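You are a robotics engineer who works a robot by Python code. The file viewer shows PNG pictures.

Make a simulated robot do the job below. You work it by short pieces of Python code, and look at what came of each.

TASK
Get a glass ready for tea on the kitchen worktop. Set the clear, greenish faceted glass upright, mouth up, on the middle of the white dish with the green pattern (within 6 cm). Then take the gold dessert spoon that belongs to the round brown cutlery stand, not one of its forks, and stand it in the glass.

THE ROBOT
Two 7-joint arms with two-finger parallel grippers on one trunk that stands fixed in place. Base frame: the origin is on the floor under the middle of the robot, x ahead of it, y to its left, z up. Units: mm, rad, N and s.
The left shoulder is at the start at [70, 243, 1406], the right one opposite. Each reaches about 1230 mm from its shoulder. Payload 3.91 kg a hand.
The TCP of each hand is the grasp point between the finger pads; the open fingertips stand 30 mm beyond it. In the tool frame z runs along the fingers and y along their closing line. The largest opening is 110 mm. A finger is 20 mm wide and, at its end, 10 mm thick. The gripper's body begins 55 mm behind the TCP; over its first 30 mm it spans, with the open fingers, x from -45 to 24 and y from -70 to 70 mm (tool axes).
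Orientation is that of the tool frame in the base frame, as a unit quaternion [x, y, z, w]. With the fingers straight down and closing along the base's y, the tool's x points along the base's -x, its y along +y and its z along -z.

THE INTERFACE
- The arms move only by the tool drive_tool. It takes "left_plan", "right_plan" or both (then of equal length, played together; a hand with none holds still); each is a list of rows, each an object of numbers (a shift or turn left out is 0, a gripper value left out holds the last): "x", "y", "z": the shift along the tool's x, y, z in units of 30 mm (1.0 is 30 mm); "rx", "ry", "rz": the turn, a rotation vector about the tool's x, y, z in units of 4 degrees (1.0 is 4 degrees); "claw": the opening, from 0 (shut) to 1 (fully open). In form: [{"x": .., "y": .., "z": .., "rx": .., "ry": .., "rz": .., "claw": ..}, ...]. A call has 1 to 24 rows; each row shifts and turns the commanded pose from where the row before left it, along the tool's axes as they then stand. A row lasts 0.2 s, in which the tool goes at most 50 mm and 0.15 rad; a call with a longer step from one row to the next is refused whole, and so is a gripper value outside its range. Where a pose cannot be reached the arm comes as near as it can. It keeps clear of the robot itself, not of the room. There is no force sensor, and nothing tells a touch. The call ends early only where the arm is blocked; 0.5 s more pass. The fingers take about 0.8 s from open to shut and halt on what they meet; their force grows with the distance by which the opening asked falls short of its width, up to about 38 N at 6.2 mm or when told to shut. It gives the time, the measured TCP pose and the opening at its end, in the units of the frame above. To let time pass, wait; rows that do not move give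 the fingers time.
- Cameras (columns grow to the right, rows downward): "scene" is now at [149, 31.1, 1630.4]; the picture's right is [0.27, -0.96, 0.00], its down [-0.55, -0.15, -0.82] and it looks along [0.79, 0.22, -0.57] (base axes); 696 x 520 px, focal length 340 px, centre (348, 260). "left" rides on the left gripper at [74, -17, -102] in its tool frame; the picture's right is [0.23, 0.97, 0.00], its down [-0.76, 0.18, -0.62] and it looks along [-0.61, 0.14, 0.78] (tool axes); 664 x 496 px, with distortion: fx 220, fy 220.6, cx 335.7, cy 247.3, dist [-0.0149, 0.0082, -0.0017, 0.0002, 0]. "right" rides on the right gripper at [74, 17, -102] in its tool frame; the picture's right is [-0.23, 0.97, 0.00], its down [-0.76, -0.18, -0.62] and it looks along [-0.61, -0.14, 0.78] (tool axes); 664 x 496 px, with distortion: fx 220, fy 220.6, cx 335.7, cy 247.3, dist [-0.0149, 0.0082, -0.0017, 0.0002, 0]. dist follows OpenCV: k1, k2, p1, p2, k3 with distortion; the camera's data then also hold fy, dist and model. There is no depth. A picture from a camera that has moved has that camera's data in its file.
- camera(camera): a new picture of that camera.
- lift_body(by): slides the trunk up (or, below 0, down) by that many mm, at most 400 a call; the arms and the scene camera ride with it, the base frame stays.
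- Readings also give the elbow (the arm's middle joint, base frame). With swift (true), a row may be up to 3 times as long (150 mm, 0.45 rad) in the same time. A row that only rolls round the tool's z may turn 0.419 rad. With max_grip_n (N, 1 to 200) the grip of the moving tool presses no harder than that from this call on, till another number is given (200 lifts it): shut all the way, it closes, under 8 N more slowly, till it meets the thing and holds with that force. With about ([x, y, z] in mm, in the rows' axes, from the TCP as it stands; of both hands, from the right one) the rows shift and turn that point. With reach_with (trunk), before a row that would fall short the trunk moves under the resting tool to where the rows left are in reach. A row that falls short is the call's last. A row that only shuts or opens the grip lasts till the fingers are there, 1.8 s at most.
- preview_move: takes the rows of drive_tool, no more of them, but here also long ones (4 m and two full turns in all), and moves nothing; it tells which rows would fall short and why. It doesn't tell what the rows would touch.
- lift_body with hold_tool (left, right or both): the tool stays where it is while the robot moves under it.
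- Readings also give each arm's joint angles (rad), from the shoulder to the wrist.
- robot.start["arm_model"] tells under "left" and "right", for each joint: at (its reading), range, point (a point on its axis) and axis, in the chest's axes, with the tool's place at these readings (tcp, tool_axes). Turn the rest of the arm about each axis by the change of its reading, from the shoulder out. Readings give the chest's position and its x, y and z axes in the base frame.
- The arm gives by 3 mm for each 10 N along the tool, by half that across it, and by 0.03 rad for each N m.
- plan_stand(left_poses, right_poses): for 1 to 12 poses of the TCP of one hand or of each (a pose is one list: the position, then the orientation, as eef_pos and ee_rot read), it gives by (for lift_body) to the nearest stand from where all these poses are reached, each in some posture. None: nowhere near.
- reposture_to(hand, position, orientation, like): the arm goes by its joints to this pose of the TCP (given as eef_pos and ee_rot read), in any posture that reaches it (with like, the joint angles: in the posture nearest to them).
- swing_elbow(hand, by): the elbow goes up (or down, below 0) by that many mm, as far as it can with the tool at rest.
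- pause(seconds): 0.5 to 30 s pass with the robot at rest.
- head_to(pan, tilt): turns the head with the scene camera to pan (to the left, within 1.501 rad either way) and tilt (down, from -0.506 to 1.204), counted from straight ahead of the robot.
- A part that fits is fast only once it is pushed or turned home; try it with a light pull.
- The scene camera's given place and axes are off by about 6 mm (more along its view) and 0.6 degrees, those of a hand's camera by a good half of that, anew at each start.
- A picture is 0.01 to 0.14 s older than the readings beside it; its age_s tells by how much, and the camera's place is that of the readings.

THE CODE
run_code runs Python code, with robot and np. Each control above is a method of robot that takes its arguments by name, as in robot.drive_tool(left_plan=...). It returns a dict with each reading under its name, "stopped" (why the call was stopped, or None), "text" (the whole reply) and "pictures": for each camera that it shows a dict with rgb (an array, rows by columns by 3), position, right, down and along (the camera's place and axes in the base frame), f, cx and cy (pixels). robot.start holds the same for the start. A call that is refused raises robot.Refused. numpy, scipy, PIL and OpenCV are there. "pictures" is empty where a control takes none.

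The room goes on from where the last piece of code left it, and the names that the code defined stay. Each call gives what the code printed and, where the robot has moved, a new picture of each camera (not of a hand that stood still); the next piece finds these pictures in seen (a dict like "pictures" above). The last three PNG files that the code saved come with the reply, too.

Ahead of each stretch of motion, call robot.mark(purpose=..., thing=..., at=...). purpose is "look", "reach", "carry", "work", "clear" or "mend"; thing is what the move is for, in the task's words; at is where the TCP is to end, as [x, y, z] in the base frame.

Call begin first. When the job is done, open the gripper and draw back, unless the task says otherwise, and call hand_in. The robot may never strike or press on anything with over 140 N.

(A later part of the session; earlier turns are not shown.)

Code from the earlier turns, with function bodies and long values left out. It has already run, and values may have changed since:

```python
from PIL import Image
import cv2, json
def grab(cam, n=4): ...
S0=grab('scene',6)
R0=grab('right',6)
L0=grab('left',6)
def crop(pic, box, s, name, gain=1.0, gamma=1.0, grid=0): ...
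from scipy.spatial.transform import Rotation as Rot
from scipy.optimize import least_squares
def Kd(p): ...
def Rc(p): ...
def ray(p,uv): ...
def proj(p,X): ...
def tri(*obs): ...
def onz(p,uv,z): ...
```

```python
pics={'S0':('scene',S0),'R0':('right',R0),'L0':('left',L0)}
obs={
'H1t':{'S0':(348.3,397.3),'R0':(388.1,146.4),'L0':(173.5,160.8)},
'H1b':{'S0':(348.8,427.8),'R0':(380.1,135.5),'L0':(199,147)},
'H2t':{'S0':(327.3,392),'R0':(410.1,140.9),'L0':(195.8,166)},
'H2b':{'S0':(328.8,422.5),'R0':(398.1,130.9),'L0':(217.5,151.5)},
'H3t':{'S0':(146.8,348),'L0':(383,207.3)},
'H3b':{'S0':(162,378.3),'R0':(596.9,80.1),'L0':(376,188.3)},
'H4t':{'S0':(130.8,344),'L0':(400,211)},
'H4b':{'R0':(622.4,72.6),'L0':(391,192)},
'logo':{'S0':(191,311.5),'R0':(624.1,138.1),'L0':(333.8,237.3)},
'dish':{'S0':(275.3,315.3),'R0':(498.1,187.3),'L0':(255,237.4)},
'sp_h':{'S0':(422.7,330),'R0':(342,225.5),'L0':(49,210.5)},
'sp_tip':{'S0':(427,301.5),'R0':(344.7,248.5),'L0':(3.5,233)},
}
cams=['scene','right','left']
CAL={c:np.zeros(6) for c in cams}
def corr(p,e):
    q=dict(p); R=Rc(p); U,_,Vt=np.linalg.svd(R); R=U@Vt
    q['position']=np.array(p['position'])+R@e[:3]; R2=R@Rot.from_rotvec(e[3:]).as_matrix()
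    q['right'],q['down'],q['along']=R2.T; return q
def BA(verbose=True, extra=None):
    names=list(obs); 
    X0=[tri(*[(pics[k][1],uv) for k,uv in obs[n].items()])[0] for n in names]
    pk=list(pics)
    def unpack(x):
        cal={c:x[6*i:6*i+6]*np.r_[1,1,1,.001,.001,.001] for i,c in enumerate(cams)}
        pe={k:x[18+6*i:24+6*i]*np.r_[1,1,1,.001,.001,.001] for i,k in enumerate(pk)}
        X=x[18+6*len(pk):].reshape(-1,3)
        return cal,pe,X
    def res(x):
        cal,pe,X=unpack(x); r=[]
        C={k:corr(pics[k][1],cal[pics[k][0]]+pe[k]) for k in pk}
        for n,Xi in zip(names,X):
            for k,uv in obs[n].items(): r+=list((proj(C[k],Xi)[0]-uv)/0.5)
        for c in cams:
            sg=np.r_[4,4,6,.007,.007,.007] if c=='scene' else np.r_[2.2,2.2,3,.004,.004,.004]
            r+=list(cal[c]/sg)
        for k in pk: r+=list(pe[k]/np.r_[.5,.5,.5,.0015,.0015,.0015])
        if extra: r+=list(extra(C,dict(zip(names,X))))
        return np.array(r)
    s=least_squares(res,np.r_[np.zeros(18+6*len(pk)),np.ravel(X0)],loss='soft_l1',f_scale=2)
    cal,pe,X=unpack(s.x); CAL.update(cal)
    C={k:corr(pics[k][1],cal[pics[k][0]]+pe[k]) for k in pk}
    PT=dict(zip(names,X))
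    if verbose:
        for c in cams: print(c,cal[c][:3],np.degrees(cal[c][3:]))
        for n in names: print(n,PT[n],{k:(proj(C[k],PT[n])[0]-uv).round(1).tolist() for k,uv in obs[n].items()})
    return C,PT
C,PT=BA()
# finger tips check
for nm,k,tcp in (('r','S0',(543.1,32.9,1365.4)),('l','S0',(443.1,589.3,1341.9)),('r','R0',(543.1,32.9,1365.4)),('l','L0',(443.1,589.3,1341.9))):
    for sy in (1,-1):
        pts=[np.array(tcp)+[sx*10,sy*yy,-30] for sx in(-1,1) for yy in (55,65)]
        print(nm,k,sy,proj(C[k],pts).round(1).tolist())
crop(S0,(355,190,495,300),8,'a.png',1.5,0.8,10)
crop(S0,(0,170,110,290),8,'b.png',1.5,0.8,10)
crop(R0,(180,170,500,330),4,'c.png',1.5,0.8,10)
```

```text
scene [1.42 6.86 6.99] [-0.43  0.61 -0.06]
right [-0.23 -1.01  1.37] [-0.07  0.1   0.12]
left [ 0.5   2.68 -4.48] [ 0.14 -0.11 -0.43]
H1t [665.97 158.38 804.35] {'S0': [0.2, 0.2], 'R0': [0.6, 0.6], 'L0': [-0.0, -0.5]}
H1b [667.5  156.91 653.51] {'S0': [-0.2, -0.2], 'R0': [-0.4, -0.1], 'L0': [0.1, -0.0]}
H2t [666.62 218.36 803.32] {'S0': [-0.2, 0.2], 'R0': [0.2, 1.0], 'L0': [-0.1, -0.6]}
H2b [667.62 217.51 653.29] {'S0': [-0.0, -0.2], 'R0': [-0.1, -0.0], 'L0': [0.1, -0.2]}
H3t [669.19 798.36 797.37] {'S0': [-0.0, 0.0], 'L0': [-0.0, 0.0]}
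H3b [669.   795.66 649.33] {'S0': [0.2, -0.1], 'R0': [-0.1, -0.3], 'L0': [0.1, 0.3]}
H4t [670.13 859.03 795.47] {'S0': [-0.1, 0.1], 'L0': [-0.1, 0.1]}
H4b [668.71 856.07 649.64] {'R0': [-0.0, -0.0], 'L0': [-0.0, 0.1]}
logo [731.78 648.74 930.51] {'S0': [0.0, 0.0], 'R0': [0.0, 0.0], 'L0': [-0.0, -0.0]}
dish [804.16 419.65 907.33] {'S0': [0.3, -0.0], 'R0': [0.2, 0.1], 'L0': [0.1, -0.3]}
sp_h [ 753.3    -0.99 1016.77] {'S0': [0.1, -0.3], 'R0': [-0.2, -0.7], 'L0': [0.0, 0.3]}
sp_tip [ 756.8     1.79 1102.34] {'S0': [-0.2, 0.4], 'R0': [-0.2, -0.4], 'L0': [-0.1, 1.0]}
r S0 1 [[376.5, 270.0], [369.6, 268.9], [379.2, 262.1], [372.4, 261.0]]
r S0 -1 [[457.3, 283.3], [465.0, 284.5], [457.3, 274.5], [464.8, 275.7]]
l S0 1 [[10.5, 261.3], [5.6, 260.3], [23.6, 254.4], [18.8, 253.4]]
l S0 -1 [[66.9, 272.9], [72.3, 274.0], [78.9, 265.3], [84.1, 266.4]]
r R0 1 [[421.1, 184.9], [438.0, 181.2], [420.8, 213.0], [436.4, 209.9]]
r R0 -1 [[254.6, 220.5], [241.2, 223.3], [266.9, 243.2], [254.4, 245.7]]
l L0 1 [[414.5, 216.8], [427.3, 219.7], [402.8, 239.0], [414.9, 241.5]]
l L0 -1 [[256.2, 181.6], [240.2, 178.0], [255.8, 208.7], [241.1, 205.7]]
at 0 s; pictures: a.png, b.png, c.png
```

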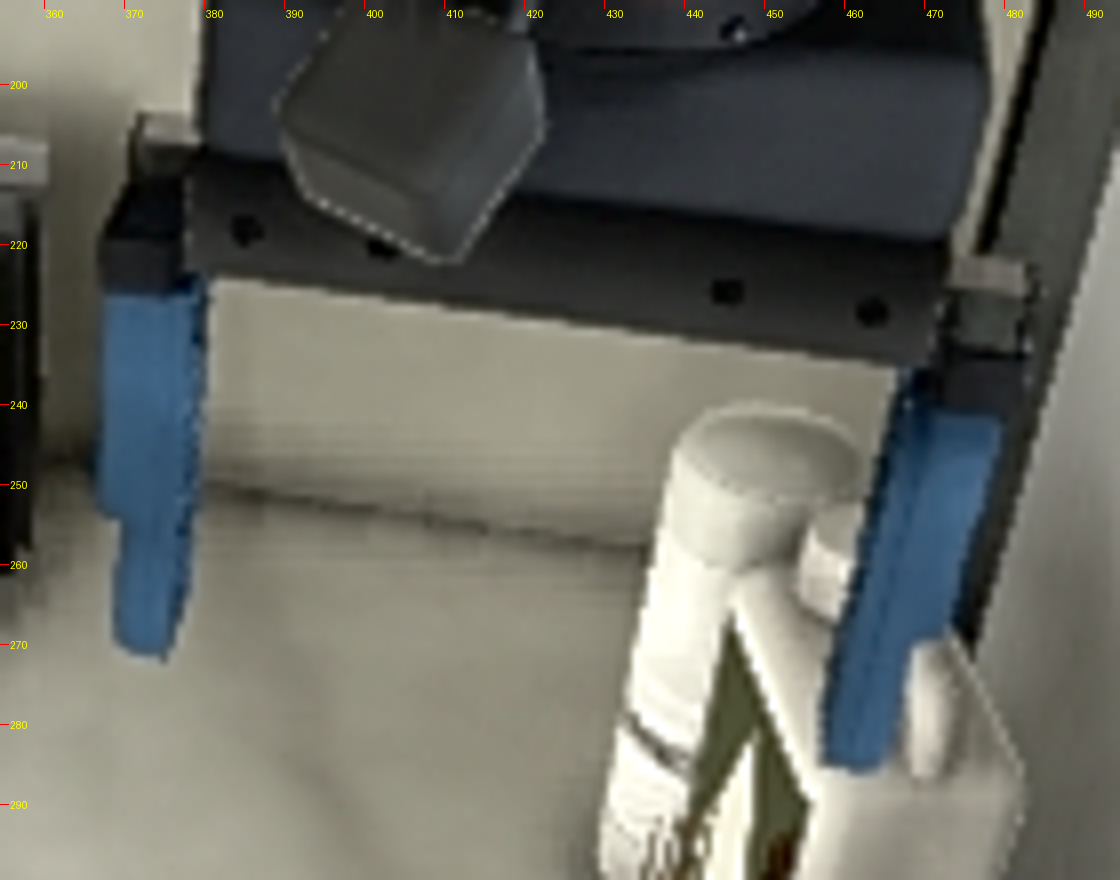

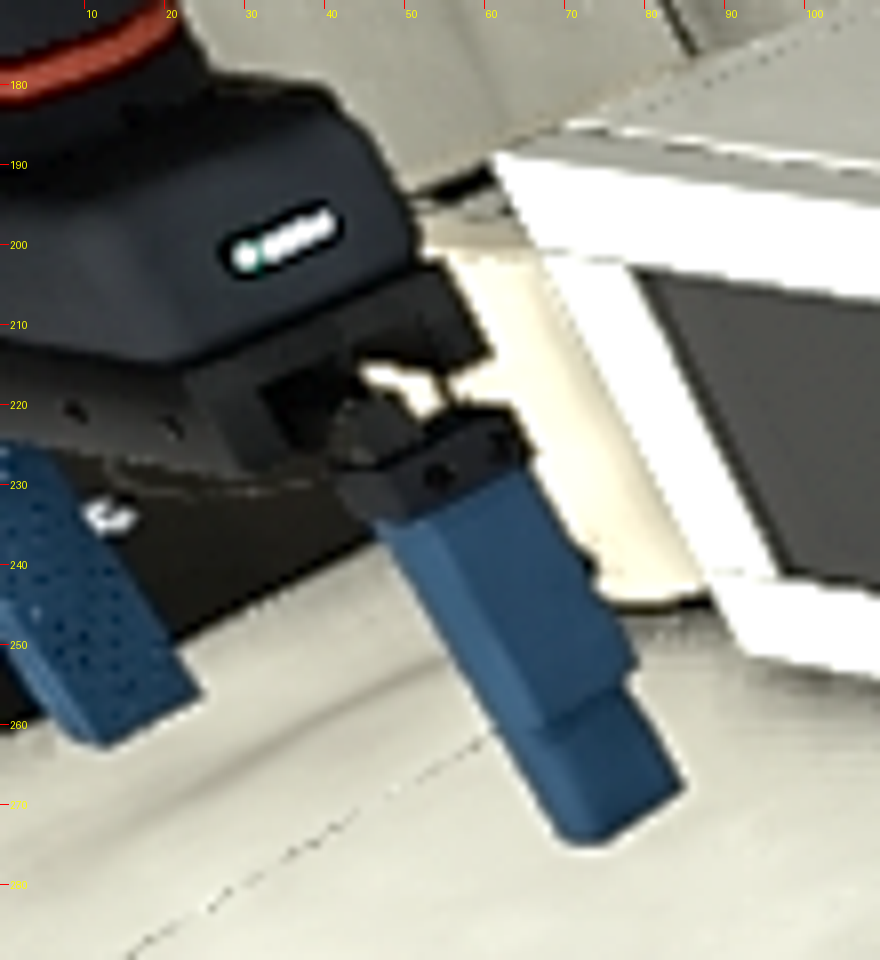

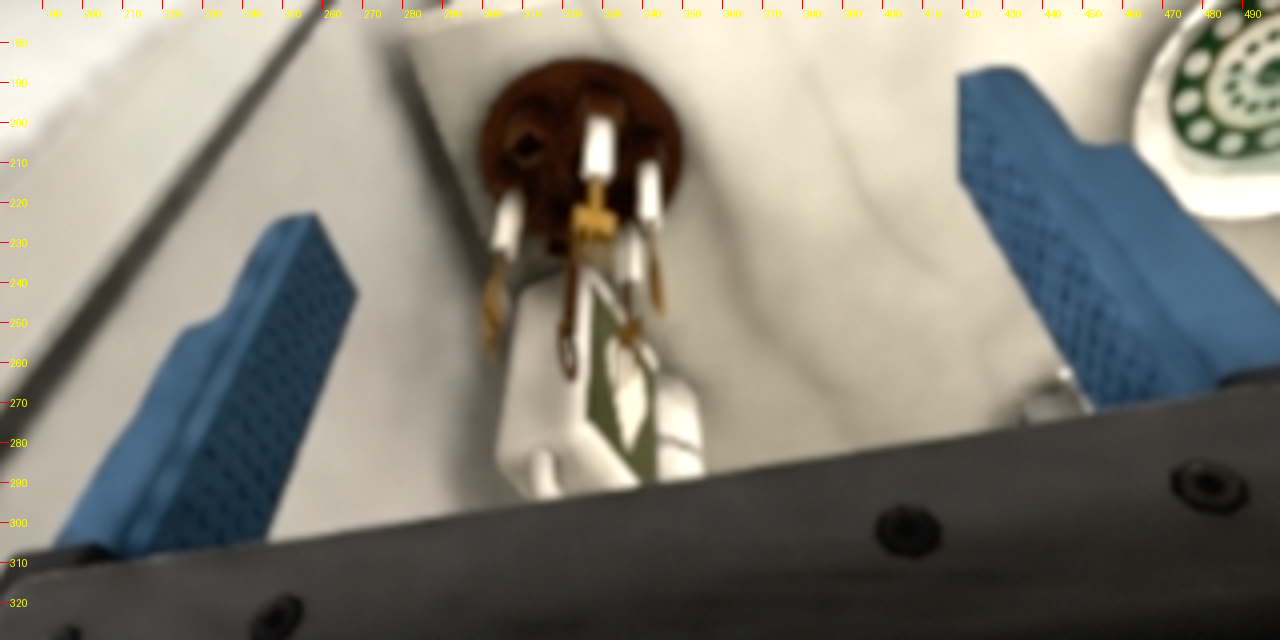

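```python
from PIL import ImageDraw
from scipy.spatial import ConvexHull
def cp(pts,x0,y0,s): return np.array(pts,float)/s+[x0-.5,y0-.5]
def circ(c,r,n=(0,0,1),N=72):
    n=np.array(n,float); n/=np.linalg.norm(n); a=np.cross(n,[1,0,0.] if abs(n[0])<.9 else [0,1.,0]); a/=np.linalg.norm(a); b=np.cross(n,a)
    t=np.linspace(0,2*np.pi,N,endpoint=False); return np.array(c)+r*(np.outer(np.cos(t),a)+np.outer(np.sin(t),b))
def hulld(uv,pts):
    h=ConvexHull(uv); return (pts@h.equations[:,:2].T+h.equations[:,2]).max(1)
rim={'S0':cp([(88,480),(130,600),(300,712),(450,725),(640,700),(800,605),(900,490),(922,380),(900,280),(800,195),(600,142),(450,160),(300,215),(180,310)],232,275,12),
'R0':cp([(85,650),(110,510),(210,355),(400,200),(600,120),(720,105),(860,150),(940,250),(940,380),(850,560),(640,750),(450,835),(320,850),(220,830)],455,140,10),
'L0':cp([(470,203),(620,255),(750,355),(835,480),(852,580),(815,690),(720,775)],210,195,11)}
s=least_squares(lambda x:np.concatenate([hulld(proj(C[k],circ(x[:3],x[3])),v) for k,v in rim.items()]),[804,420,940,95]); print('rim',s.x,s.fun.round(1)); RIM=s.x
pat={'S0':cp([(252,530),(290,420),(400,345),(560,303),(700,330),(780,400),(802,470),(760,580),(460,692),(300,640)],232,275,12),
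'R0':cp([(170,560),(220,420),(380,280),(560,228),(680,270),(716,360),(680,490),(520,640),(330,698),(200,650)],455,140,10)}
s=least_squares(lambda x:np.concatenate([hulld(proj(C[k],circ(x[:3],x[3])),v) for k,v in pat.items()]),[804,420,910,65]); print('pattern',s.x,s.fun.round(1))
gl={'S0':cp([(490,172),(630,218),(780,265),(350,290),(370,220),(410,180),(828,340),(815,290),(820,400),(430,385),(650,512)],232,275,12),
'R0':cp([(260,742),(450,735),(620,728),(735,620),(710,550),(660,522),(190,690),(205,722),(335,483),(560,510)],455,140,10),
'L0':cp([(355,437),(590,560),(215,660),(400,715),(590,762),(650,660),(625,730)],210,195,11)}
def gmodel(x):
    c=x[:3]; d=np.array([np.sin(x[3])*np.cos(x[4]),-np.cos(x[3])*np.cos(x[4]),np.sin(x[4])])
    return np.r_[circ(c-d*x[5]/2,x[6],d),circ(c+d*x[5]/2,x[7],d)],d
s=least_squares(lambda x:np.concatenate([hulld(proj(C[k],gmodel(x)[0]),v) for k,v in gl.items()]),[820,410,940,0,0,100,30,30],loss='soft_l1',f_scale=.5); print('glass',s.x,np.degrees(s.x[3:5]),s.fun.round(1)); G=s.x
def overlay(pic,cam,box,s,name,curves,gain=1.,gamma=1.,grid=10):
    crop(pic,box,s,name,gain,gamma,grid); im=Image.open(name); d=ImageDraw.Draw(im)
    for cv in curves:
        uv=(proj(cam,cv)-[box[0]-.5,box[1]-.5])*s
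        for u,v in uv: d.ellipse([u-1.2,v-1.2,u+1.2,v+1.2],fill=(255,0,0))
    im.save(name)
overlay(S0,C['S0'],(232,275,318,345),12,'a.png',[gmodel(G)[0]],1.3,1.5)
overlay(R0,C['R0'],(455,140,560,235),10,'b.png',[gmodel(G)[0]],1.2,1.5)
overlay(L0,C['L0'],(210,195,300,280),11,'c.png',[gmodel(G)[0]],1.2,1.5)
```

```text
rim [804.69 420.02 932.2  100.64] [ 0.1 -0.1  0.4  0.   0.5 -0.4 -0.5 -0.8  0.2  0.3  0.7  0.3  0.1 -0.6 -0.   0.3  0.3  0.2  0.1  0.4 -0.2 -0.  -0.2 -0.3 -0.1  0.2 -0.  -0.3 -0.2 -0.2 -0.4
 -0.1 -0.   0.1  0.8]
pattern [806.67 421.24 904.19  67.15] [-0.1  0.6  0.2  0.5  0.3 -0.1  0.   0.3 -0.   0.4  0.1  0.2 -0.1 -0.2 -0.2 -0.2  0.1 -0.4 -0.5 -0.2]
glass [829.88 414.4  938.65  -0.31   0.06 105.01  25.84  33.96] [-17.91   3.51] [ 0.3  0.1  0.  -0.   0.3  0.  -0.4 -0.3 -0.3 -0.2 -0.3 -0.4 -0.3 -0.3 -0.3 -0.3  0.8  0.4  0.6 -0.1  0.5  0.3 -0.6  0.2  0.5  0.  -0.1  0.4]
at 0 s; pictures: a.png, b.png, c.png
```

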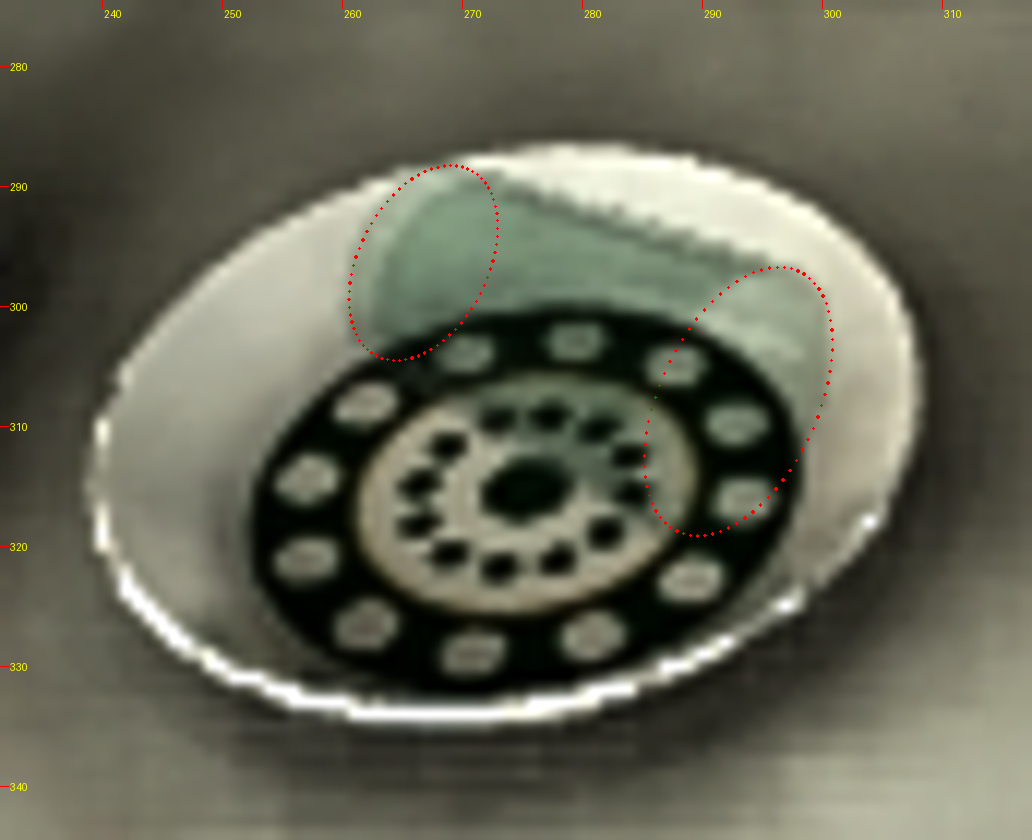

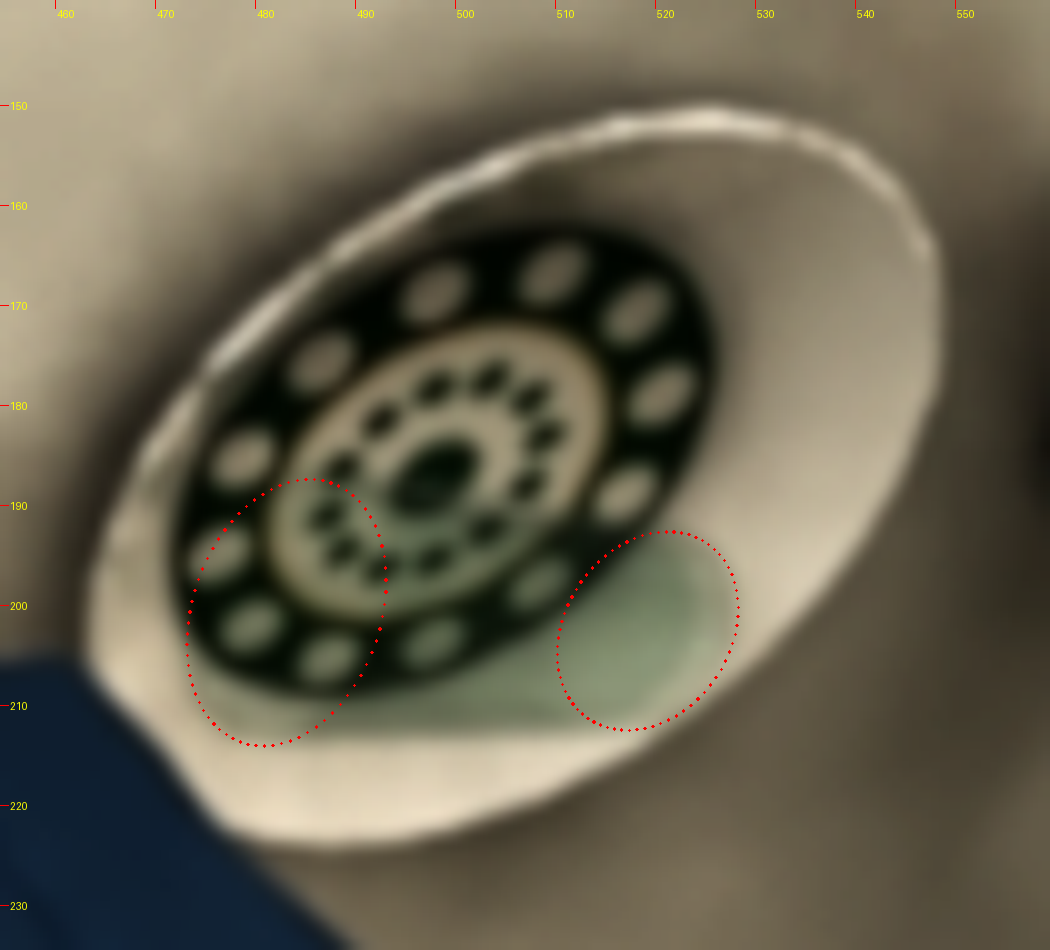

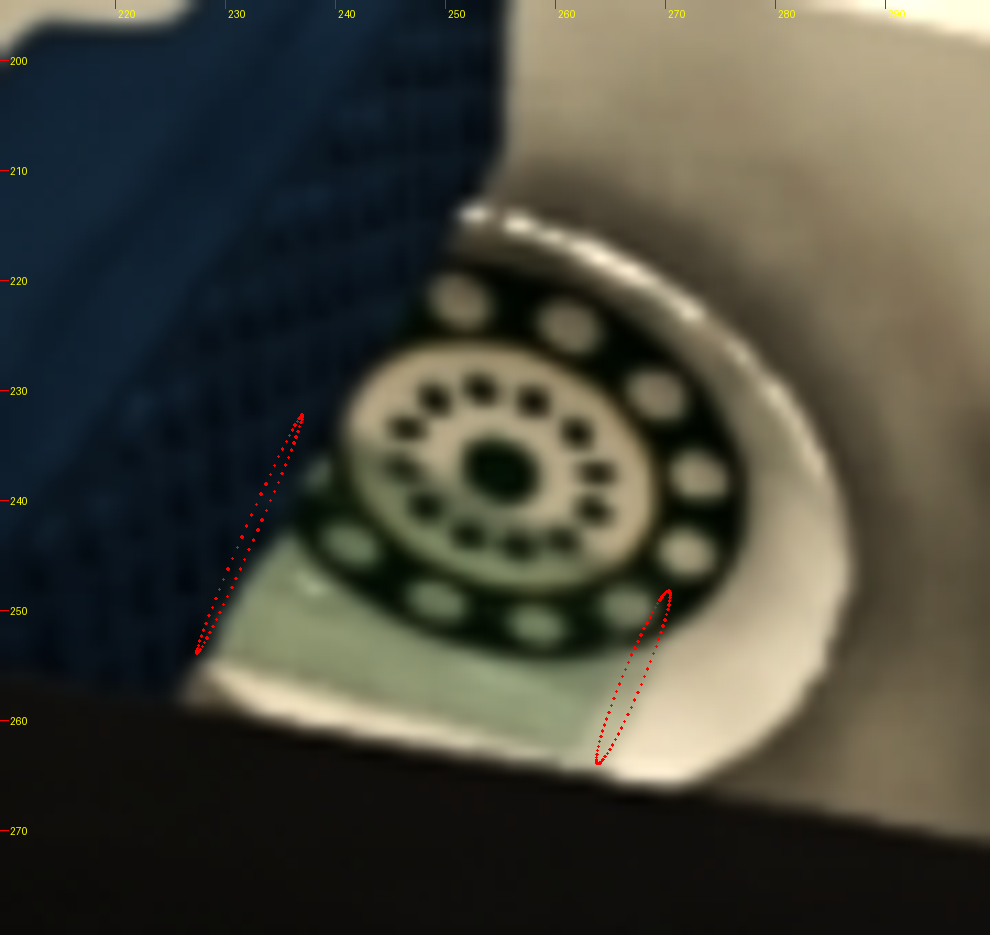

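```python
def T3(**kw): 
    return tri(*[(C[k],uv) for k,uv in kw.items()])
print('spoon handle/socket',T3(S0=(420,349),R0=(341.5,210),L0=(78,200.5)))
print('front fork handle top',T3(S0=(432,343.5),R0=(328.7,214.5),L0=(24,192)))
print('front fork socket',T3(S0=(428,364),R0=(329.5,199),L0=(57,181.5)))
print('back fork handle top',T3(R0=(336.5,239.5),L0=(50,224)))
print('right piece handle top',T3(S0=(463.7,337),R0=(305.5,233)))
print('right piece tip',T3(S0=(472.3,306),R0=(302,259)))
print('pole top',T3(S0=(452.7,293),R0=(322,264.5)))
print('knob',T3(S0=(195.5,274.5),R0=(651,178),L0=(328.5,274)))
for uv in [(211,320),(231,296),(177,314)]: print('box foot',onz(C['S0'],uv,900))
print('box top corner',T3(S0=(227,270),R0=(597,207)))
print('worktop corner',T3(S0=(475.5,412),R0=(281,178)))
print('wall',onz(C['S0'],(400,253),900),'mw',onz(C['S0'],(207,266),900),'boards',onz(C['S0'],(338,271),900))
st={'S0':cp([(105,700),(150,610),(150,830),(260,915),(400,945),(520,905),(580,790)],395,270,8),'R0':cp([(240,390),(280,270),(430,197),(580,250),(645,380),(620,490)],270,160,8),'L0':cp([(130,145),(200,118),(320,165),(400,230),(428,295),(395,337)],0,130,4)}
s=least_squares(lambda x:np.concatenate([hulld(proj(C[k],np.r_[circ([x[0],x[1],x[2]],x[3]),circ([x[0],x[1],x[2]+10],x[3])]),v) for k,v in st.items()]),[750,-45,900,70]); print('stand',s.x,s.fun.round(1))

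AM=robot.start['arm_model']
chest=np.array(robot.start['chest position']); CA=np.array(robot.start['chest axes']).T
def fk(arm,q,full=False):
    m=AM[arm]; R=np.eye(3); t=np.zeros(3); pts=[]; axs=[]
    for i in range(7):
        p=np.array(m['point'][i]); a=np.array(m['axis'][i]); a=a/np.linalg.norm(a)
        pts.append(CA@(R@p+t)+chest); axs.append(CA@R@a)
        Ri=Rot.from_rotvec(a*(q[i]-m['at'][i])).as_matrix()
        t=R@(p-Ri@p)+t; R=R@Ri
    P=CA@(R@np.array(m['tcp'])+t)+chest; Rt=CA@R@np.array(m['tool_axes']).T
    U,_,Vt=np.linalg.svd(Rt); Rt=U@Vt
    return (P,Rt,np.array(pts),np.array(axs)) if full else (P,Rt)
print(fk('left',robot.start['left_joint angles'],True))
```

```text
spoon handle/socket (array([755.05,  -1.31, 949.27]), [array([-0.6, -1. ]), array([-0.3,  1.4]), array([ 0.1, -2.2])])
front fork handle top (array([ 715.85,  -24.95, 1017.18]), [array([ 0. , -0.2]), array([-0.4, -0.9]), array([0.4, 0.9])])
front fork socket (array([713.54, -24.42, 950.13]), [array([-0.5, -1.2]), array([-0.6,  0.4]), array([ 0.4, -1.2])])
back fork handle top (array([ 796.71,  -23.99, 1012.73]), [array([0.1, 0.2]), array([-0. , -0.2])])
right piece handle top (array([ 759.96,  -96.01, 1011.66]), [array([-0.4,  0.1]), array([-0.3,  0.2])])
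right piece tip (array([ 762.74,  -94.94, 1107.25]), [array([-0.7,  0.4]), array([-0.5,  0.6])])
pole top (array([ 764.01,  -48.55, 1133.8 ]), [array([-0.4,  0.2]), array([-0.4,  0.3])])
knob (array([ 791.69,  649.36, 1019.23]), [array([0.4, 0.5]), array([1.6, 0.8]), array([ 0.1, -0.4])])
box foot [742.24 597.73 900.  ]
box foot [853.12 597.86 900.  ]
box foot [737.16 709.7  900.  ]
box top corner (array([ 846.25,  583.75, 1011.22]), [array([0., 0.]), array([0., 0.])])
worktop corner (array([ 654.01, -144.64,  887.87]), [array([-0.7,  0.1]), array([-0.5,  0.4])])
wall [1247.45  110.42  900.  ] mw [975.26 766.42 900.  ] boards [1073.41  306.15  900.  ]
stand [759.98 -50.39 904.93  72.91] [ 0.5 -0.9  0.4  0.5  0.7  0.6  0.4 -1.2 -0.9 -0.1  0.   0.1  0.2  0.   0.3 -1.2 -0.4 -0.2  0.6]
(array([ 437.25,  583.47, 1347.9 ]), array([[-1.  ,  0.  ,  0.01],
       [ 0.  ,  1.  ,  0.  ],
       [-0.01,  0.  , -1.  ]]), array([[  70.51,  156.11, 1406.49],
       [  70.51,  242.71, 1406.46],
       [  28.93,  380.35, 1481.57],
       [ -32.58,  711.63, 1658.07],
       [ 127.59,  691.47, 1629.21],
       [ 436.03,  583.02, 1537.92],
       [ 436.36,  583.18, 1482.91]]), array([[-0.  , -1.  ,  0.  ],
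       [ 0.87,  0.  ,  0.48],
       [ 0.26, -0.85, -0.46],
       [-0.1 ,  0.45, -0.89],
       [-0.91,  0.32,  0.27],
       [-0.33, -0.94, -0.  ],
       [-0.01, -0.  ,  1.  ]]))
at 0 s; pictures: none, as the robot has not moved
```

```python
from scipy.spatial.transform import Slerp
def ikstep(arm,q,P,R,it=30):
    rg=np.array(AM[arm]['range']); q=np.array(q,float)
    for _ in range(it):
        p,r,pts,axs=fk(arm,q,True)
        e=np.r_[(P-p)/300,Rot.from_matrix(R@r.T).as_rotvec()]
        if np.linalg.norm(e)<1e-4: break
        J=np.r_[np.cross(axs,p-pts).T/300,axs.T]
        mid=rg.mean(1); hw=(rg[:,1]-rg[:,0])/2; u=(q-mid)/hw
        W=np.diag(np.clip(1-u**4,0.02,1))
        dq=W@J.T@np.linalg.solve(J@W@J.T+1e-4*np.eye(6),e)
        q=np.clip(q+dq*min(1,.2/np.abs(dq).max()),rg[:,0]+.02,rg[:,1]-.02)
    return q,np.linalg.norm(e)
def toolR(az,tilt,camup=True):
    # az: heading of the fingers (deg), tilt: from straight down (deg)
    h=np.array([np.cos(np.radians(az)),np.sin(np.radians(az)),0]); t=np.radians(tilt)
    z=np.sin(t)*h-np.cos(t)*np.array([0,0,1.]); x=np.cos(t)*h+np.sin(t)*np.array([0,0,1.])
    if not camup: x=-x
    return np.array([x,np.cross(z,x),z]).T
def lerp(A,B,n):
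    sl=Slerp([0,1],Rot.from_matrix([A[1],B[1]])); return [(np.array(A[0])*(1-t)+np.array(B[0])*t,sl(t).as_matrix()) for t in np.linspace(0,1,n+1)[1:]]
def sim(arm,q,start,keys,pr=True):
    cur=start
    for nm,K in keys:
        worst=0
        for P,R in lerp(cur,K,15):
            q,e=ikstep(arm,q,P,R); worst=max(worst,e)
        cur=K
        if pr: print(nm,q,'err %.3f'%worst,'elbow',fk(arm,q,True)[2][3].round(0))
    return q
def roll(R,deg): return R@Rot.from_rotvec([0,0,np.radians(deg)]).as_matrix()
q0=robot.start['left_joint angles']; st0=(np.array(robot.start['left_eef_pos']),Rot.from_quat(robot.start['left_ee_rot']).as_matrix())
for opt,(camup,th,az2) in enumerate([(False,30,-20),(False,30,-50),(True,45,-20),(True,45,-60)]):
    print('option',camup,th,az2)
    Rg=toolR(72,th,camup); Pg=np.array([828,410,950.]); Rr=toolR(az2,90-th,not camup); Pr=np.array([805,420,970.])
    Rs=toolR(-90,90,True); Ps=np.array([753,0,990.])
    keys=[('pre',(Pg-Rg[:,2]*100,Rg)),('grasp',(Pg,Rg)),('lift',(Pg+[0,0,70],Rg)),('turn',(Pr+[0,0,40],Rr)),('set',(Pr,Rr)),('back',(Pr-Rr[:,2]*100+[0,0,30],Rr)),
      ('prespoon',(Ps+[0,120,30],Rs)),('spoon',(Ps,Rs)),('up',(Ps+[0,0,70],Rs))]
    q=sim('left',q0,st0,keys)
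    for sg in (1,-1):
        Rf=toolR(-50,70,False)
        sim('left',q,keys[-1][1],[('  mid%d'%sg,(np.array([760,200,1150.]),roll(toolR(-70,80,True),90*sg))),('  over',(np.array([815,410,1150.]),Rf)),('  in',(np.array([825,400,1030.]),Rf))])
```

```text
option False 30 -20
pre [-1.13  2.55  0.54  1.71  1.4  -1.09  2.4 ] err 0.163 elbow [ 499.  530. 1572.]
grasp [-1.13  2.55  0.42  1.6   1.39 -0.91  2.42] err 0.428 elbow [ 498.  534. 1570.]
lift [-1.13  2.55  0.47  1.64  1.42 -1.01  2.35] err 0.410 elbow [ 498.  532. 1571.]
turn [-1.13  1.81  1.27  2.21  0.3  -0.99  2.98] err 2.206 elbow [ 224.  759. 1466.]
set [-1.13  1.82  1.25  2.22  0.25 -1.03  2.98] err 2.324 elbow [ 229.  757. 1468.]
back [-1.13  1.7   1.1   2.22  0.29 -0.74  2.98] err 2.294 elbow [ 172.  774. 1436.]
prespoon [-1.13  2.55  0.18  1.67  1.29  1.34  2.98] err 3.175 elbow [ 494.  541. 1565.]
spoon [-1.13  2.55  0.36  1.7   1.35  1.19  2.98] err 1.189 elbow [ 497.  536. 1568.]
up [-1.13  2.55  0.36  1.74  1.34  1.14  2.98] err 1.174 elbow [ 497.  535. 1568.]
  mid1 [-1.07  2.46  0.34  1.87  1.26  0.82  1.89] err 0.875 elbow [ 463.  574. 1580.]
  over [-0.99  2.17  0.33  1.75  1.02  0.53  0.6 ] err 0.000 elbow [ 354.  682. 1551.]
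  in [-1.13  2.55  0.03  1.63  1.54  0.95  0.3 ] err 0.104 elbow [ 492.  545. 1563.]
  mid-1 [-0.94  2.55  0.01  1.93  1.52  0.97  2.98] err 1.933 elbow [ 454.  546. 1641.]
  over [-0.92  2.55 -0.07  1.75  1.48  0.92  0.41] err 3.060 elbow [ 448.  548. 1647.]
  in [-1.13  2.55  0.03  1.63  1.54  0.95  0.3 ] err 0.104 elbow [ 492.  545. 1563.]
option False 30 -50
pre [-1.13  2.55  0.54  1.71  1.4  -1.09  2.4 ] err 0.163 elbow [ 499.  530. 1572.]
grasp [-1.13  2.55  0.42  1.6   1.39 -0.91  2.42] err 0.428 elbow [ 498.  534. 1570.]
lift [-1.13  2.55  0.47  1.64  1.42 -1.01  2.35] err 0.410 elbow [ 498.  532. 1571.]
turn [-1.13  1.88  0.98  1.82  2.84 -0.21  1.43] err 1.173 elbow [ 254.  749. 1470.]
set [-1.13  1.83  1.05  1.87  2.84 -0.17  1.33] err 1.478 elbow [ 233.  757. 1462.]
back [-1.13  1.81  0.83  1.78  2.84 -0.35  1.43] err 1.418 elbow [ 219.  762. 1448.]
prespoon [-1.13  2.06  1.34  2.06  2.84 -0.48  0.77] err 2.124 elbow [ 333.  703. 1520.]
spoon [-1.13  2.14  1.6   2.45  2.84 -0.11  0.53] err 2.892 elbow [ 360.  680. 1544.]
up [-1.13  2.15  1.6   2.37  2.84 -0.15  0.76] err 2.862 elbow [ 368.  673. 1547.]
  mid1 [-1.13  2.36  0.47  1.87  1.13  0.71  1.95] err 2.465 elbow [ 442.  612. 1545.]
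  over [-1.13  2.03  0.59  1.75  0.67  0.4   0.85] err 0.000 elbow [ 319.  717. 1491.]
  in [-1.13  2.55  0.03  1.63  1.54  0.95  0.3 ] err 0.104 elbow [ 492.  545. 1563.]
  mid-1 [-0.94  2.55  0.01  1.93  1.52  0.97  2.98] err 3.152 elbow [ 454.  546. 1641.]
  over [-0.92  2.55 -0.07  1.75  1.48  0.92  0.41] err 3.060 elbow [ 448.  548. 1647.]
  in [-1.13  2.55  0.03  1.63  1.54  0.95  0.3 ] err 0.104 elbow [ 492.  545. 1563.]
option True 45 -20
pre [-1.13  2.55  0.56  1.73  1.21 -1.31 -0.55] err 0.400 elbow [ 499.  530. 1573.]
grasp [-1.13  2.55  0.43  1.62  1.18 -1.14 -0.54] err 0.568 elbow [ 498.  533. 1570.]
lift [-1.13  2.55  0.49  1.67  1.21 -1.22 -0.62] err 0.550 elbow [ 498.  532. 1571.]
turn [-1.13  2.28  0.36  1.82 -0.13 -0.26  2.11] err 0.258 elbow [ 413.  645. 1529.]
set [-1.13  2.52  0.12  1.78 -0.71 -0.41  2.91] err 0.017 elbow [ 487.  552. 1562.]
back [-0.86  2.48 -0.05  1.99 -0.75 -0.4   2.91] err 0.000 elbow [ 416.  577. 1657.]
prespoon [-1.13  2.55  0.18  1.67  1.29  1.34  2.98] err 0.943 elbow [ 494.  541. 1565.]
spoon [-1.13  2.55  0.36  1.7   1.35  1.19  2.98] err 1.189 elbow [ 497.  536. 1568.]
up [-1.13  2.55  0.36  1.74  1.34  1.14  2.98] err 1.174 elbow [ 497.  535. 1568.]
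  mid1 [-1.07  2.46  0.34  1.87  1.26  0.82  1.89] err 0.875 elbow [ 463.  574. 1580.]
  over [-0.99  2.17  0.33  1.75  1.02  0.53  0.6 ] err 0.000 elbow [ 354.  682. 1551.]
  in [-1.13  2.55  0.03  1.63  1.54  0.95  0.3 ] err 0.104 elbow [ 492.  545. 1563.]
  mid-1 [-0.94  2.55  0.01  1.93  1.52  0.97  2.98] err 1.933 elbow [ 454.  546. 1641.]
  over [-0.92  2.55 -0.07  1.75  1.48  0.92  0.41] err 3.060 elbow [ 448.  548. 1647.]
  in [-1.13  2.55  0.03  1.63  1.54  0.95  0.3 ] err 0.104 elbow [ 492.  545. 1563.]
option True 45 -60
pre [-1.13  2.55  0.56  1.73  1.21 -1.31 -0.55] err 0.400 elbow [ 499.  530. 1573.]
grasp [-1.13  2.55  0.43  1.62  1.18 -1.14 -0.54] err 0.568 elbow [ 498.  533. 1570.]
lift [-1.13  2.55  0.49  1.67  1.21 -1.22 -0.62] err 0.550 elbow [ 498.  532. 1571.]
turn [-1.13  2.13  0.63  1.64  2.84 -0.41 -1.54] err 0.445 elbow [ 360.  689. 1509.]
set [-1.13  2.13  0.67  1.63  2.84 -0.38 -1.59] err 0.671 elbow [ 358.  690. 1509.]
back [-1.09  2.04  0.5   1.67  2.83 -0.51 -1.52] err 0.626 elbow [ 315.  718. 1498.]
prespoon [-1.13  2.06  1.34  2.07  2.84 -0.48  0.77] err 2.127 elbow [ 332.  704. 1520.]
spoon [-1.13  2.14  1.6   2.45  2.84 -0.11  0.53] err 2.892 elbow [ 360.  680. 1544.]
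up [-1.13  2.15  1.6   2.37  2.84 -0.15  0.76] err 2.862 elbow [ 368.  673. 1547.]
  mid1 [-1.13  2.36  0.47  1.87  1.13  0.71  1.95] err 2.465 elbow [ 442.  612. 1545.]
  over [-1.13  2.03  0.59  1.75  0.67  0.4   0.85] err 0.000 elbow [ 319.  717. 1491.]
  in [-1.13  2.55  0.03  1.63  1.54  0.95  0.3 ] err 0.104 elbow [ 492.  545. 1563.]
  mid-1 [-0.94  2.55  0.01  1.93  1.52  0.97  2.98] err 3.152 elbow [ 454.  546. 1641.]
  over [-0.92  2.55 -0.07  1.75  1.48  0.92  0.41] err 3.060 elbow [ 448.  548. 1647.]
  in [-1.13  2.55  0.03  1.63  1.54  0.95  0.3 ] err 0.104 elbow [ 492.  545. 1563.]
at 0 s; pictures: none, as the robot has not moved
```

```python
import time
def rod(a,th):
    K=np.array([[0,-a[2],a[1]],[a[2],0,-a[0]],[-a[1],a[0],0]]); return np.eye(3)+np.sin(th)*K+(1-np.cos(th))*K@K
MM={}
for arm in AM:
    m=AM[arm]; ax=np.array(m['axis']); ax/=np.linalg.norm(ax,axis=1)[:,None]; U,_,Vt=np.linalg.svd(np.array(m['tool_axes']).T)
    MM[arm]=(np.array(m['point']),ax,np.array(m['at']),np.array(m['tcp']),U@Vt,np.array(m['range']))
U,_,Vt=np.linalg.svd(CA); CA=U@Vt
DZ=0.
def fk(arm,q,full=False):
    pt,ax,at,tcp,ta,rg=MM[arm]; R=CA.copy(); t=chest+[0,0,DZ]; pts=[]; axs=[]
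    for i in range(7):
        pts.append(R@pt[i]+t); axs.append(R@ax[i]); Ri=rod(ax[i],q[i]-at[i]); t=R@(pt[i]-Ri@pt[i])+t; R=R@Ri
    return (R@tcp+t,R@ta,np.array(pts),np.array(axs)) if full else (R@tcp+t,R@ta)
def ikstep(arm,q,P,R,it=25,k0=0.05):
    rg=MM[arm][5]; q=np.array(q,float); mid=rg.mean(1); hw=(rg[:,1]-rg[:,0])/2
    for j in range(it):
        p,r,pts,axs=fk(arm,q,True)
        e=np.r_[(P-p)/300,Rot.from_matrix(R@r.T).as_rotvec()]
        if np.linalg.norm(e)<3e-4 and j>3: break
        J=np.r_[np.cross(axs,p-pts).T/300,axs.T]; u=(q-mid)/hw
        Jp=J.T@np.linalg.inv(J@J.T+1e-4*np.eye(6))
        dq=Jp@e
        if j<4: dq+=(np.eye(7)-Jp@J)@(-k0*np.clip(u**5/(1.02-u**2),-3,3))
        q=np.clip(q+dq*min(1,.2/max(1e-9,np.abs(dq).max())),rg[:,0]+.01,rg[:,1]-.01)
    return q,np.linalg.norm(e)
def sim(arm,q,start,keys,pr=True,n=12):
    cur=start; out=[]
    for nm,K in keys:
        worst=0
        for P,R in lerp(cur,K,n):
            q,e=ikstep(arm,q,P,R); worst=max(worst,e)
        cur=K
        if pr: print('  ',nm.ljust(9),q,'err %.3f'%worst,'elbow',fk(arm,q,True)[2][3].round(0))
    return q
qR=robot.start['right_joint angles']; stR=(np.array(robot.start['right_eef_pos']),Rot.from_quat(robot.start['right_ee_rot']).as_matrix())
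Pg=np.array([828,410,950.]);Pr=np.array([805,420,970.]);Ps=np.array([753,0,990.]);Rs=toolR(-90,90,True)
for DZ in (0,-250):
  for camup,th,az2 in [(False,30,0),(True,45,0),(True,45,45),(False,30,45)]:
    print('RIGHT glass',DZ,camup,th,az2)
    Rg=toolR(72,th,camup); Rr=toolR(az2,90-th,not camup)
    sim('right',qR,(stR[0]+[0,0,DZ],stR[1]),[('pre',(Pg-Rg[:,2]*100,Rg)),('grasp',(Pg,Rg)),('lift',(Pg+[0,0,70],Rg)),('turn',(Pr+[0,0,40],Rr)),('set',(Pr,Rr))])
for DZ in (0,-150,-300):
    print('LEFT spoon',DZ)
    q=sim('left',q0,(st0[0]+[0,0,DZ],st0[1]),[('prespoon',(Ps+[0,120,30],Rs)),('spoon',(Ps,Rs)),('up',(Ps+[0,0,70],Rs))])
DZ=0
```

```text
RIGHT glass 0 False 30 0
   pre       [ 1.39 -0.04 -1.73  1.19  1.46 -0.84  0.01] err 0.000 elbow [ 600. -182. 1306.]
   grasp     [ 1.18 -0.18 -1.55  0.92  1.29 -0.89 -0.17] err 0.000 elbow [ 556. -109. 1207.]
   lift      [ 1.22 -0.15 -1.47  1.01  1.25 -0.99 -0.12] err 0.000 elbow [ 568. -122. 1227.]
   turn      [ 1.29 -0.3  -1.86  1.11  0.33 -1.34 -1.36] err 0.000 elbow [ 554.  -49. 1257.]
   set       [ 1.04 -0.28 -1.58  1.05 -0.   -1.33 -1.56] err 0.000 elbow [ 509.  -56. 1149.]
RIGHT glass 0 True 45 0
   pre       [ 1.71 -0.12 -2.32  1.32  2.12 -0.11  2.99] err 0.008 elbow [ 602. -149. 1458.]
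   grasp     [ 1.53 -0.24 -2.28  1.02  2.32 -0.19  2.7 ] err 0.000 elbow [ 587.  -86. 1359.]
   lift      [ 1.65 -0.23 -2.29  1.11  2.38 -0.19  2.74] err 0.000 elbow [ 591.  -91. 1425.]
   turn      [ 1.35 -0.3  -1.85  1.08  0.66 -1.27  1.67] err 0.000 elbow [ 562.  -47. 1288.]
   set       [ 1.11 -0.29 -1.58  1.02  0.34 -1.32  1.49] err 0.000 elbow [ 525.  -53. 1180.]
RIGHT glass 0 True 45 45
   pre       [ 1.71 -0.12 -2.32  1.32  2.12 -0.11  2.99] err 0.008 elbow [ 602. -149. 1458.]
   grasp     [ 1.53 -0.24 -2.28  1.02  2.32 -0.19  2.7 ] err 0.000 elbow [ 587.  -86. 1359.]
   lift      [ 1.65 -0.23 -2.29  1.11  2.38 -0.19  2.74] err 0.000 elbow [ 591.  -91. 1425.]
   turn      [ 1.41 -0.14 -1.9   1.22  0.81 -0.68  1.05] err 0.000 elbow [ 593. -132. 1311.]
   set       [ 1.15 -0.11 -1.6   1.18  0.64 -0.8   0.79] err 0.000 elbow [ 557. -144. 1188.]
RIGHT glass 0 False 30 45
   pre       [ 1.39 -0.04 -1.73  1.19  1.46 -0.84  0.01] err 0.000 elbow [ 600. -182. 1306.]
   grasp     [ 1.18 -0.18 -1.55  0.92  1.29 -0.89 -0.17] err 0.000 elbow [ 556. -109. 1207.]
   lift      [ 1.22 -0.15 -1.47  1.01  1.25 -0.99 -0.12] err 0.000 elbow [ 568. -122. 1227.]
   turn      [ 1.36 -0.1  -1.91  1.28  0.29 -0.61 -1.69] err 0.000 elbow [ 591. -154. 1283.]
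   set       [ 1.17 -0.08 -1.72  1.23  0.24 -0.62 -1.92] err 0.000 elbow [ 563. -163. 1194.]
RIGHT glass -250 False 30 0
   pre       [ 1.65 -0.01 -1.6   1.28  1.64 -1.04  0.04] err 0.000 elbow [ 609. -197. 1201.]
   grasp     [ 1.49 -0.12 -1.53  1.12  1.48 -1.06 -0.02] err 0.000 elbow [ 601. -140. 1113.]
   lift      [ 1.53 -0.12 -1.45  1.12  1.49 -1.14 -0.02] err 0.000 elbow [ 602. -139. 1140.]
   turn      [ 1.71 -0.27 -1.83  1.29  0.72 -1.4  -1.38] err 0.000 elbow [ 579.  -64. 1218.]
   set       [ 1.48 -0.24 -1.65  1.28  0.46 -1.5  -1.52] err 0.000 elbow [ 584.  -75. 1109.]
RIGHT glass -250 True 45 0
   pre       [ 1.99 -0.02 -2.15  1.44  2.25 -0.33  2.99] err 0.000 elbow [ 571. -199. 1360.]
   grasp     [ 1.89 -0.18 -2.2   1.24  2.39 -0.31  2.85] err 0.000 elbow [ 578. -118. 1301.]
   lift      [ 1.95 -0.15 -2.14  1.25  2.38 -0.38  2.89] err 0.000 elbow [ 570. -131. 1336.]
   turn      [ 1.76 -0.27 -1.83  1.23  1.04 -1.33  1.64] err 0.000 elbow [ 574.  -61. 1243.]
   set       [ 1.54 -0.25 -1.64  1.22  0.78 -1.45  1.55] err 0.000 elbow [ 585.  -72. 1138.]
RIGHT glass -250 True 45 45
   pre       [ 1.99 -0.02 -2.15  1.44  2.25 -0.33  2.99] err 0.000 elbow [ 571. -199. 1360.]
   grasp     [ 1.89 -0.18 -2.2   1.24  2.39 -0.31  2.85] err 0.000 elbow [ 578. -118. 1301.]
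   lift      [ 1.95 -0.15 -2.14  1.25  2.38 -0.38  2.89] err 0.000 elbow [ 570. -131. 1336.]
   turn      [ 1.75 -0.1  -1.82  1.36  1.18 -0.78  0.96] err 0.000 elbow [ 598. -152. 1245.]
   set       [ 1.52 -0.08 -1.61  1.36  0.97 -0.93  0.85] err 0.000 elbow [ 606. -164. 1129.]
RIGHT glass -250 False 30 45
   pre       [ 1.65 -0.01 -1.6   1.28  1.64 -1.04  0.04] err 0.000 elbow [ 609. -197. 1201.]
   grasp     [ 1.49 -0.12 -1.53  1.12  1.48 -1.06 -0.02] err 0.000 elbow [ 601. -140. 1113.]
   lift      [ 1.53 -0.12 -1.45  1.12  1.49 -1.14 -0.02] err 0.000 elbow [ 602. -139. 1140.]
   turn      [ 1.71 -0.06 -1.83  1.46  0.7  -0.69 -1.83] err 0.000 elbow [ 605. -176. 1221.]
   set       [ 1.54 -0.04 -1.71  1.44  0.61 -0.76 -1.95] err 0.000 elbow [ 609. -185. 1137.]
LEFT spoon 0
   prespoon  [-1.14  2.12  1.26  1.96  2.85 -0.54  0.77] err 1.941 elbow [ 358.  686. 1525.]
   spoon     [-1.14  2.14  1.6   2.42  2.85 -0.12  0.47] err 2.891 elbow [ 363.  678. 1542.]
   up        [-1.14  2.17  1.57  2.32  2.85 -0.18  0.7 ] err 2.864 elbow [ 375.  669. 1546.]
LEFT spoon -150
   prespoon  [-1.14  2.11  1.33  1.97  2.85 -0.57  1.04] err 1.532 elbow [ 353.  689. 1376.]
   spoon     [-1.14  2.2   1.56  2.23  2.85 -0.24  0.95] err 2.144 elbow [ 386.  659. 1400.]
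   up        [-1.14  2.22  1.56  2.17  2.85 -0.29  1.13] err 2.124 elbow [ 394.  651. 1404.]
LEFT spoon -300
   prespoon  [-1.14  2.11  1.43  1.96  2.85 -0.6   1.34] err 1.177 elbow [ 352.  689. 1230.]
   spoon     [-1.14  2.24  1.57  2.1   2.85 -0.33  1.32] err 1.564 elbow [ 403.  643. 1258.]
   up        [-1.14  2.26  1.59  2.05  2.85 -0.37  1.48] err 1.543 elbow [ 410.  636. 1262.]
at 0 s; pictures: none, as the robot has not moved
```

```python
rng=np.random.default_rng(0)
def margin(arm,q): rg=MM[arm][5]; return np.minimum(q-rg[:,0],rg[:,1]-q).min()
def sols(arm,P,R,N=40):
    rg=MM[arm][5]; out=[]
    for i in range(N):
        q=rng.uniform(rg[:,0],rg[:,1]); q,e=ikstep(arm,q,P,R,60)
        if e<1e-3:
            for k in range(6): q,e=ikstep(arm,q,P,R,20)
            if e<1e-3: out.append(q)
    out.sort(key=lambda q:-margin(arm,q)); return out
t=time.time()
for arm,nm,P,R in [('right','spoon p20 up',Ps,toolR(-90,70,True)),('right','spoon p20 dn',Ps,toolR(-90,70,False)),('right','spoon p0 up',Ps,toolR(-90,90,True)),
                   ('left','spoon p0 up',Ps,toolR(-90,90,True)),('left','glass dn',Pg-toolR(72,30,False)[:,2]*150,toolR(72,30,False))]:
    S=sols(arm,P,R,25); print(arm,nm,len(S))
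    for q in S[:8]: print('   ',q,'m %.2f'%margin(arm,q),fk(arm,q,True)[2][3].round(0))
print(time.time()-t)
```

```text
right spoon p20 up 0
right spoon p20 dn 0
right spoon p0 up 1
    [ 0.41 -0.39 -0.32  1.17 -1.84 -2.   -1.7 ] m 0.01 [302. -25. 967.]
left spoon p0 up 14
    [ 0.67  0.58 -1.02  1.53 -0.65  0.81 -1.67] m 0.98 [ 376.  514. 1050.]
    [ 0.74  0.62 -1.14  1.53 -0.51  0.77 -1.76] m 0.98 [ 393.  527. 1077.]
    [ 0.78  0.63 -1.2   1.53 -0.45  0.75 -1.8 ] m 0.98 [ 401.  532. 1089.]
    [ 0.92  0.66 -1.41  1.53 -0.19  0.71 -1.98] m 0.98 [ 431.  544. 1137.]
    [ 0.56  0.51 -0.84  1.53 -0.85  0.89 -1.55] m 0.92 [ 349.  485. 1009.]
    [ 0.55  0.5  -0.82  1.53 -0.87  0.9  -1.54] m 0.91 [ 345.  480. 1004.]
    [ 0.52  0.49 -0.78  1.53 -0.91  0.93 -1.51] m 0.89 [339. 472. 995.]
    [ 0.46  0.42 -0.65  1.53 -1.04  1.   -1.45] m 0.82 [321. 443. 970.]
left glass dn 7
    [ 1.59  0.81 -1.9   1.75 -2.04  1.58 -0.88] m 0.42 [ 468.  611. 1400.]
    [ 1.58  0.81 -1.89  1.75  1.1  -1.59  2.27] m 0.42 [ 468.  612. 1399.]
    [ 0.54 -0.24  0.24  1.75 -0.83 -1.85  0.72] m 0.16 [374. 122. 974.]
    [ 0.54 -0.24  0.24  1.75 -0.83 -1.85  0.72] m 0.16 [374. 122. 974.]
    [ 0.54 -0.24  0.23  1.75 -0.83 -1.85  0.73] m 0.15 [374. 125. 973.]
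    [ 0.54 -0.25  0.24  1.75  2.3   1.84 -2.42] m 0.15 [374. 118. 975.]
    [ 0.54 -0.25  0.25  1.75  2.3   1.84 -2.42] m 0.15 [374. 118. 975.]
6.354651927947998
at 0 s; pictures: none, as the robot has not moved
```

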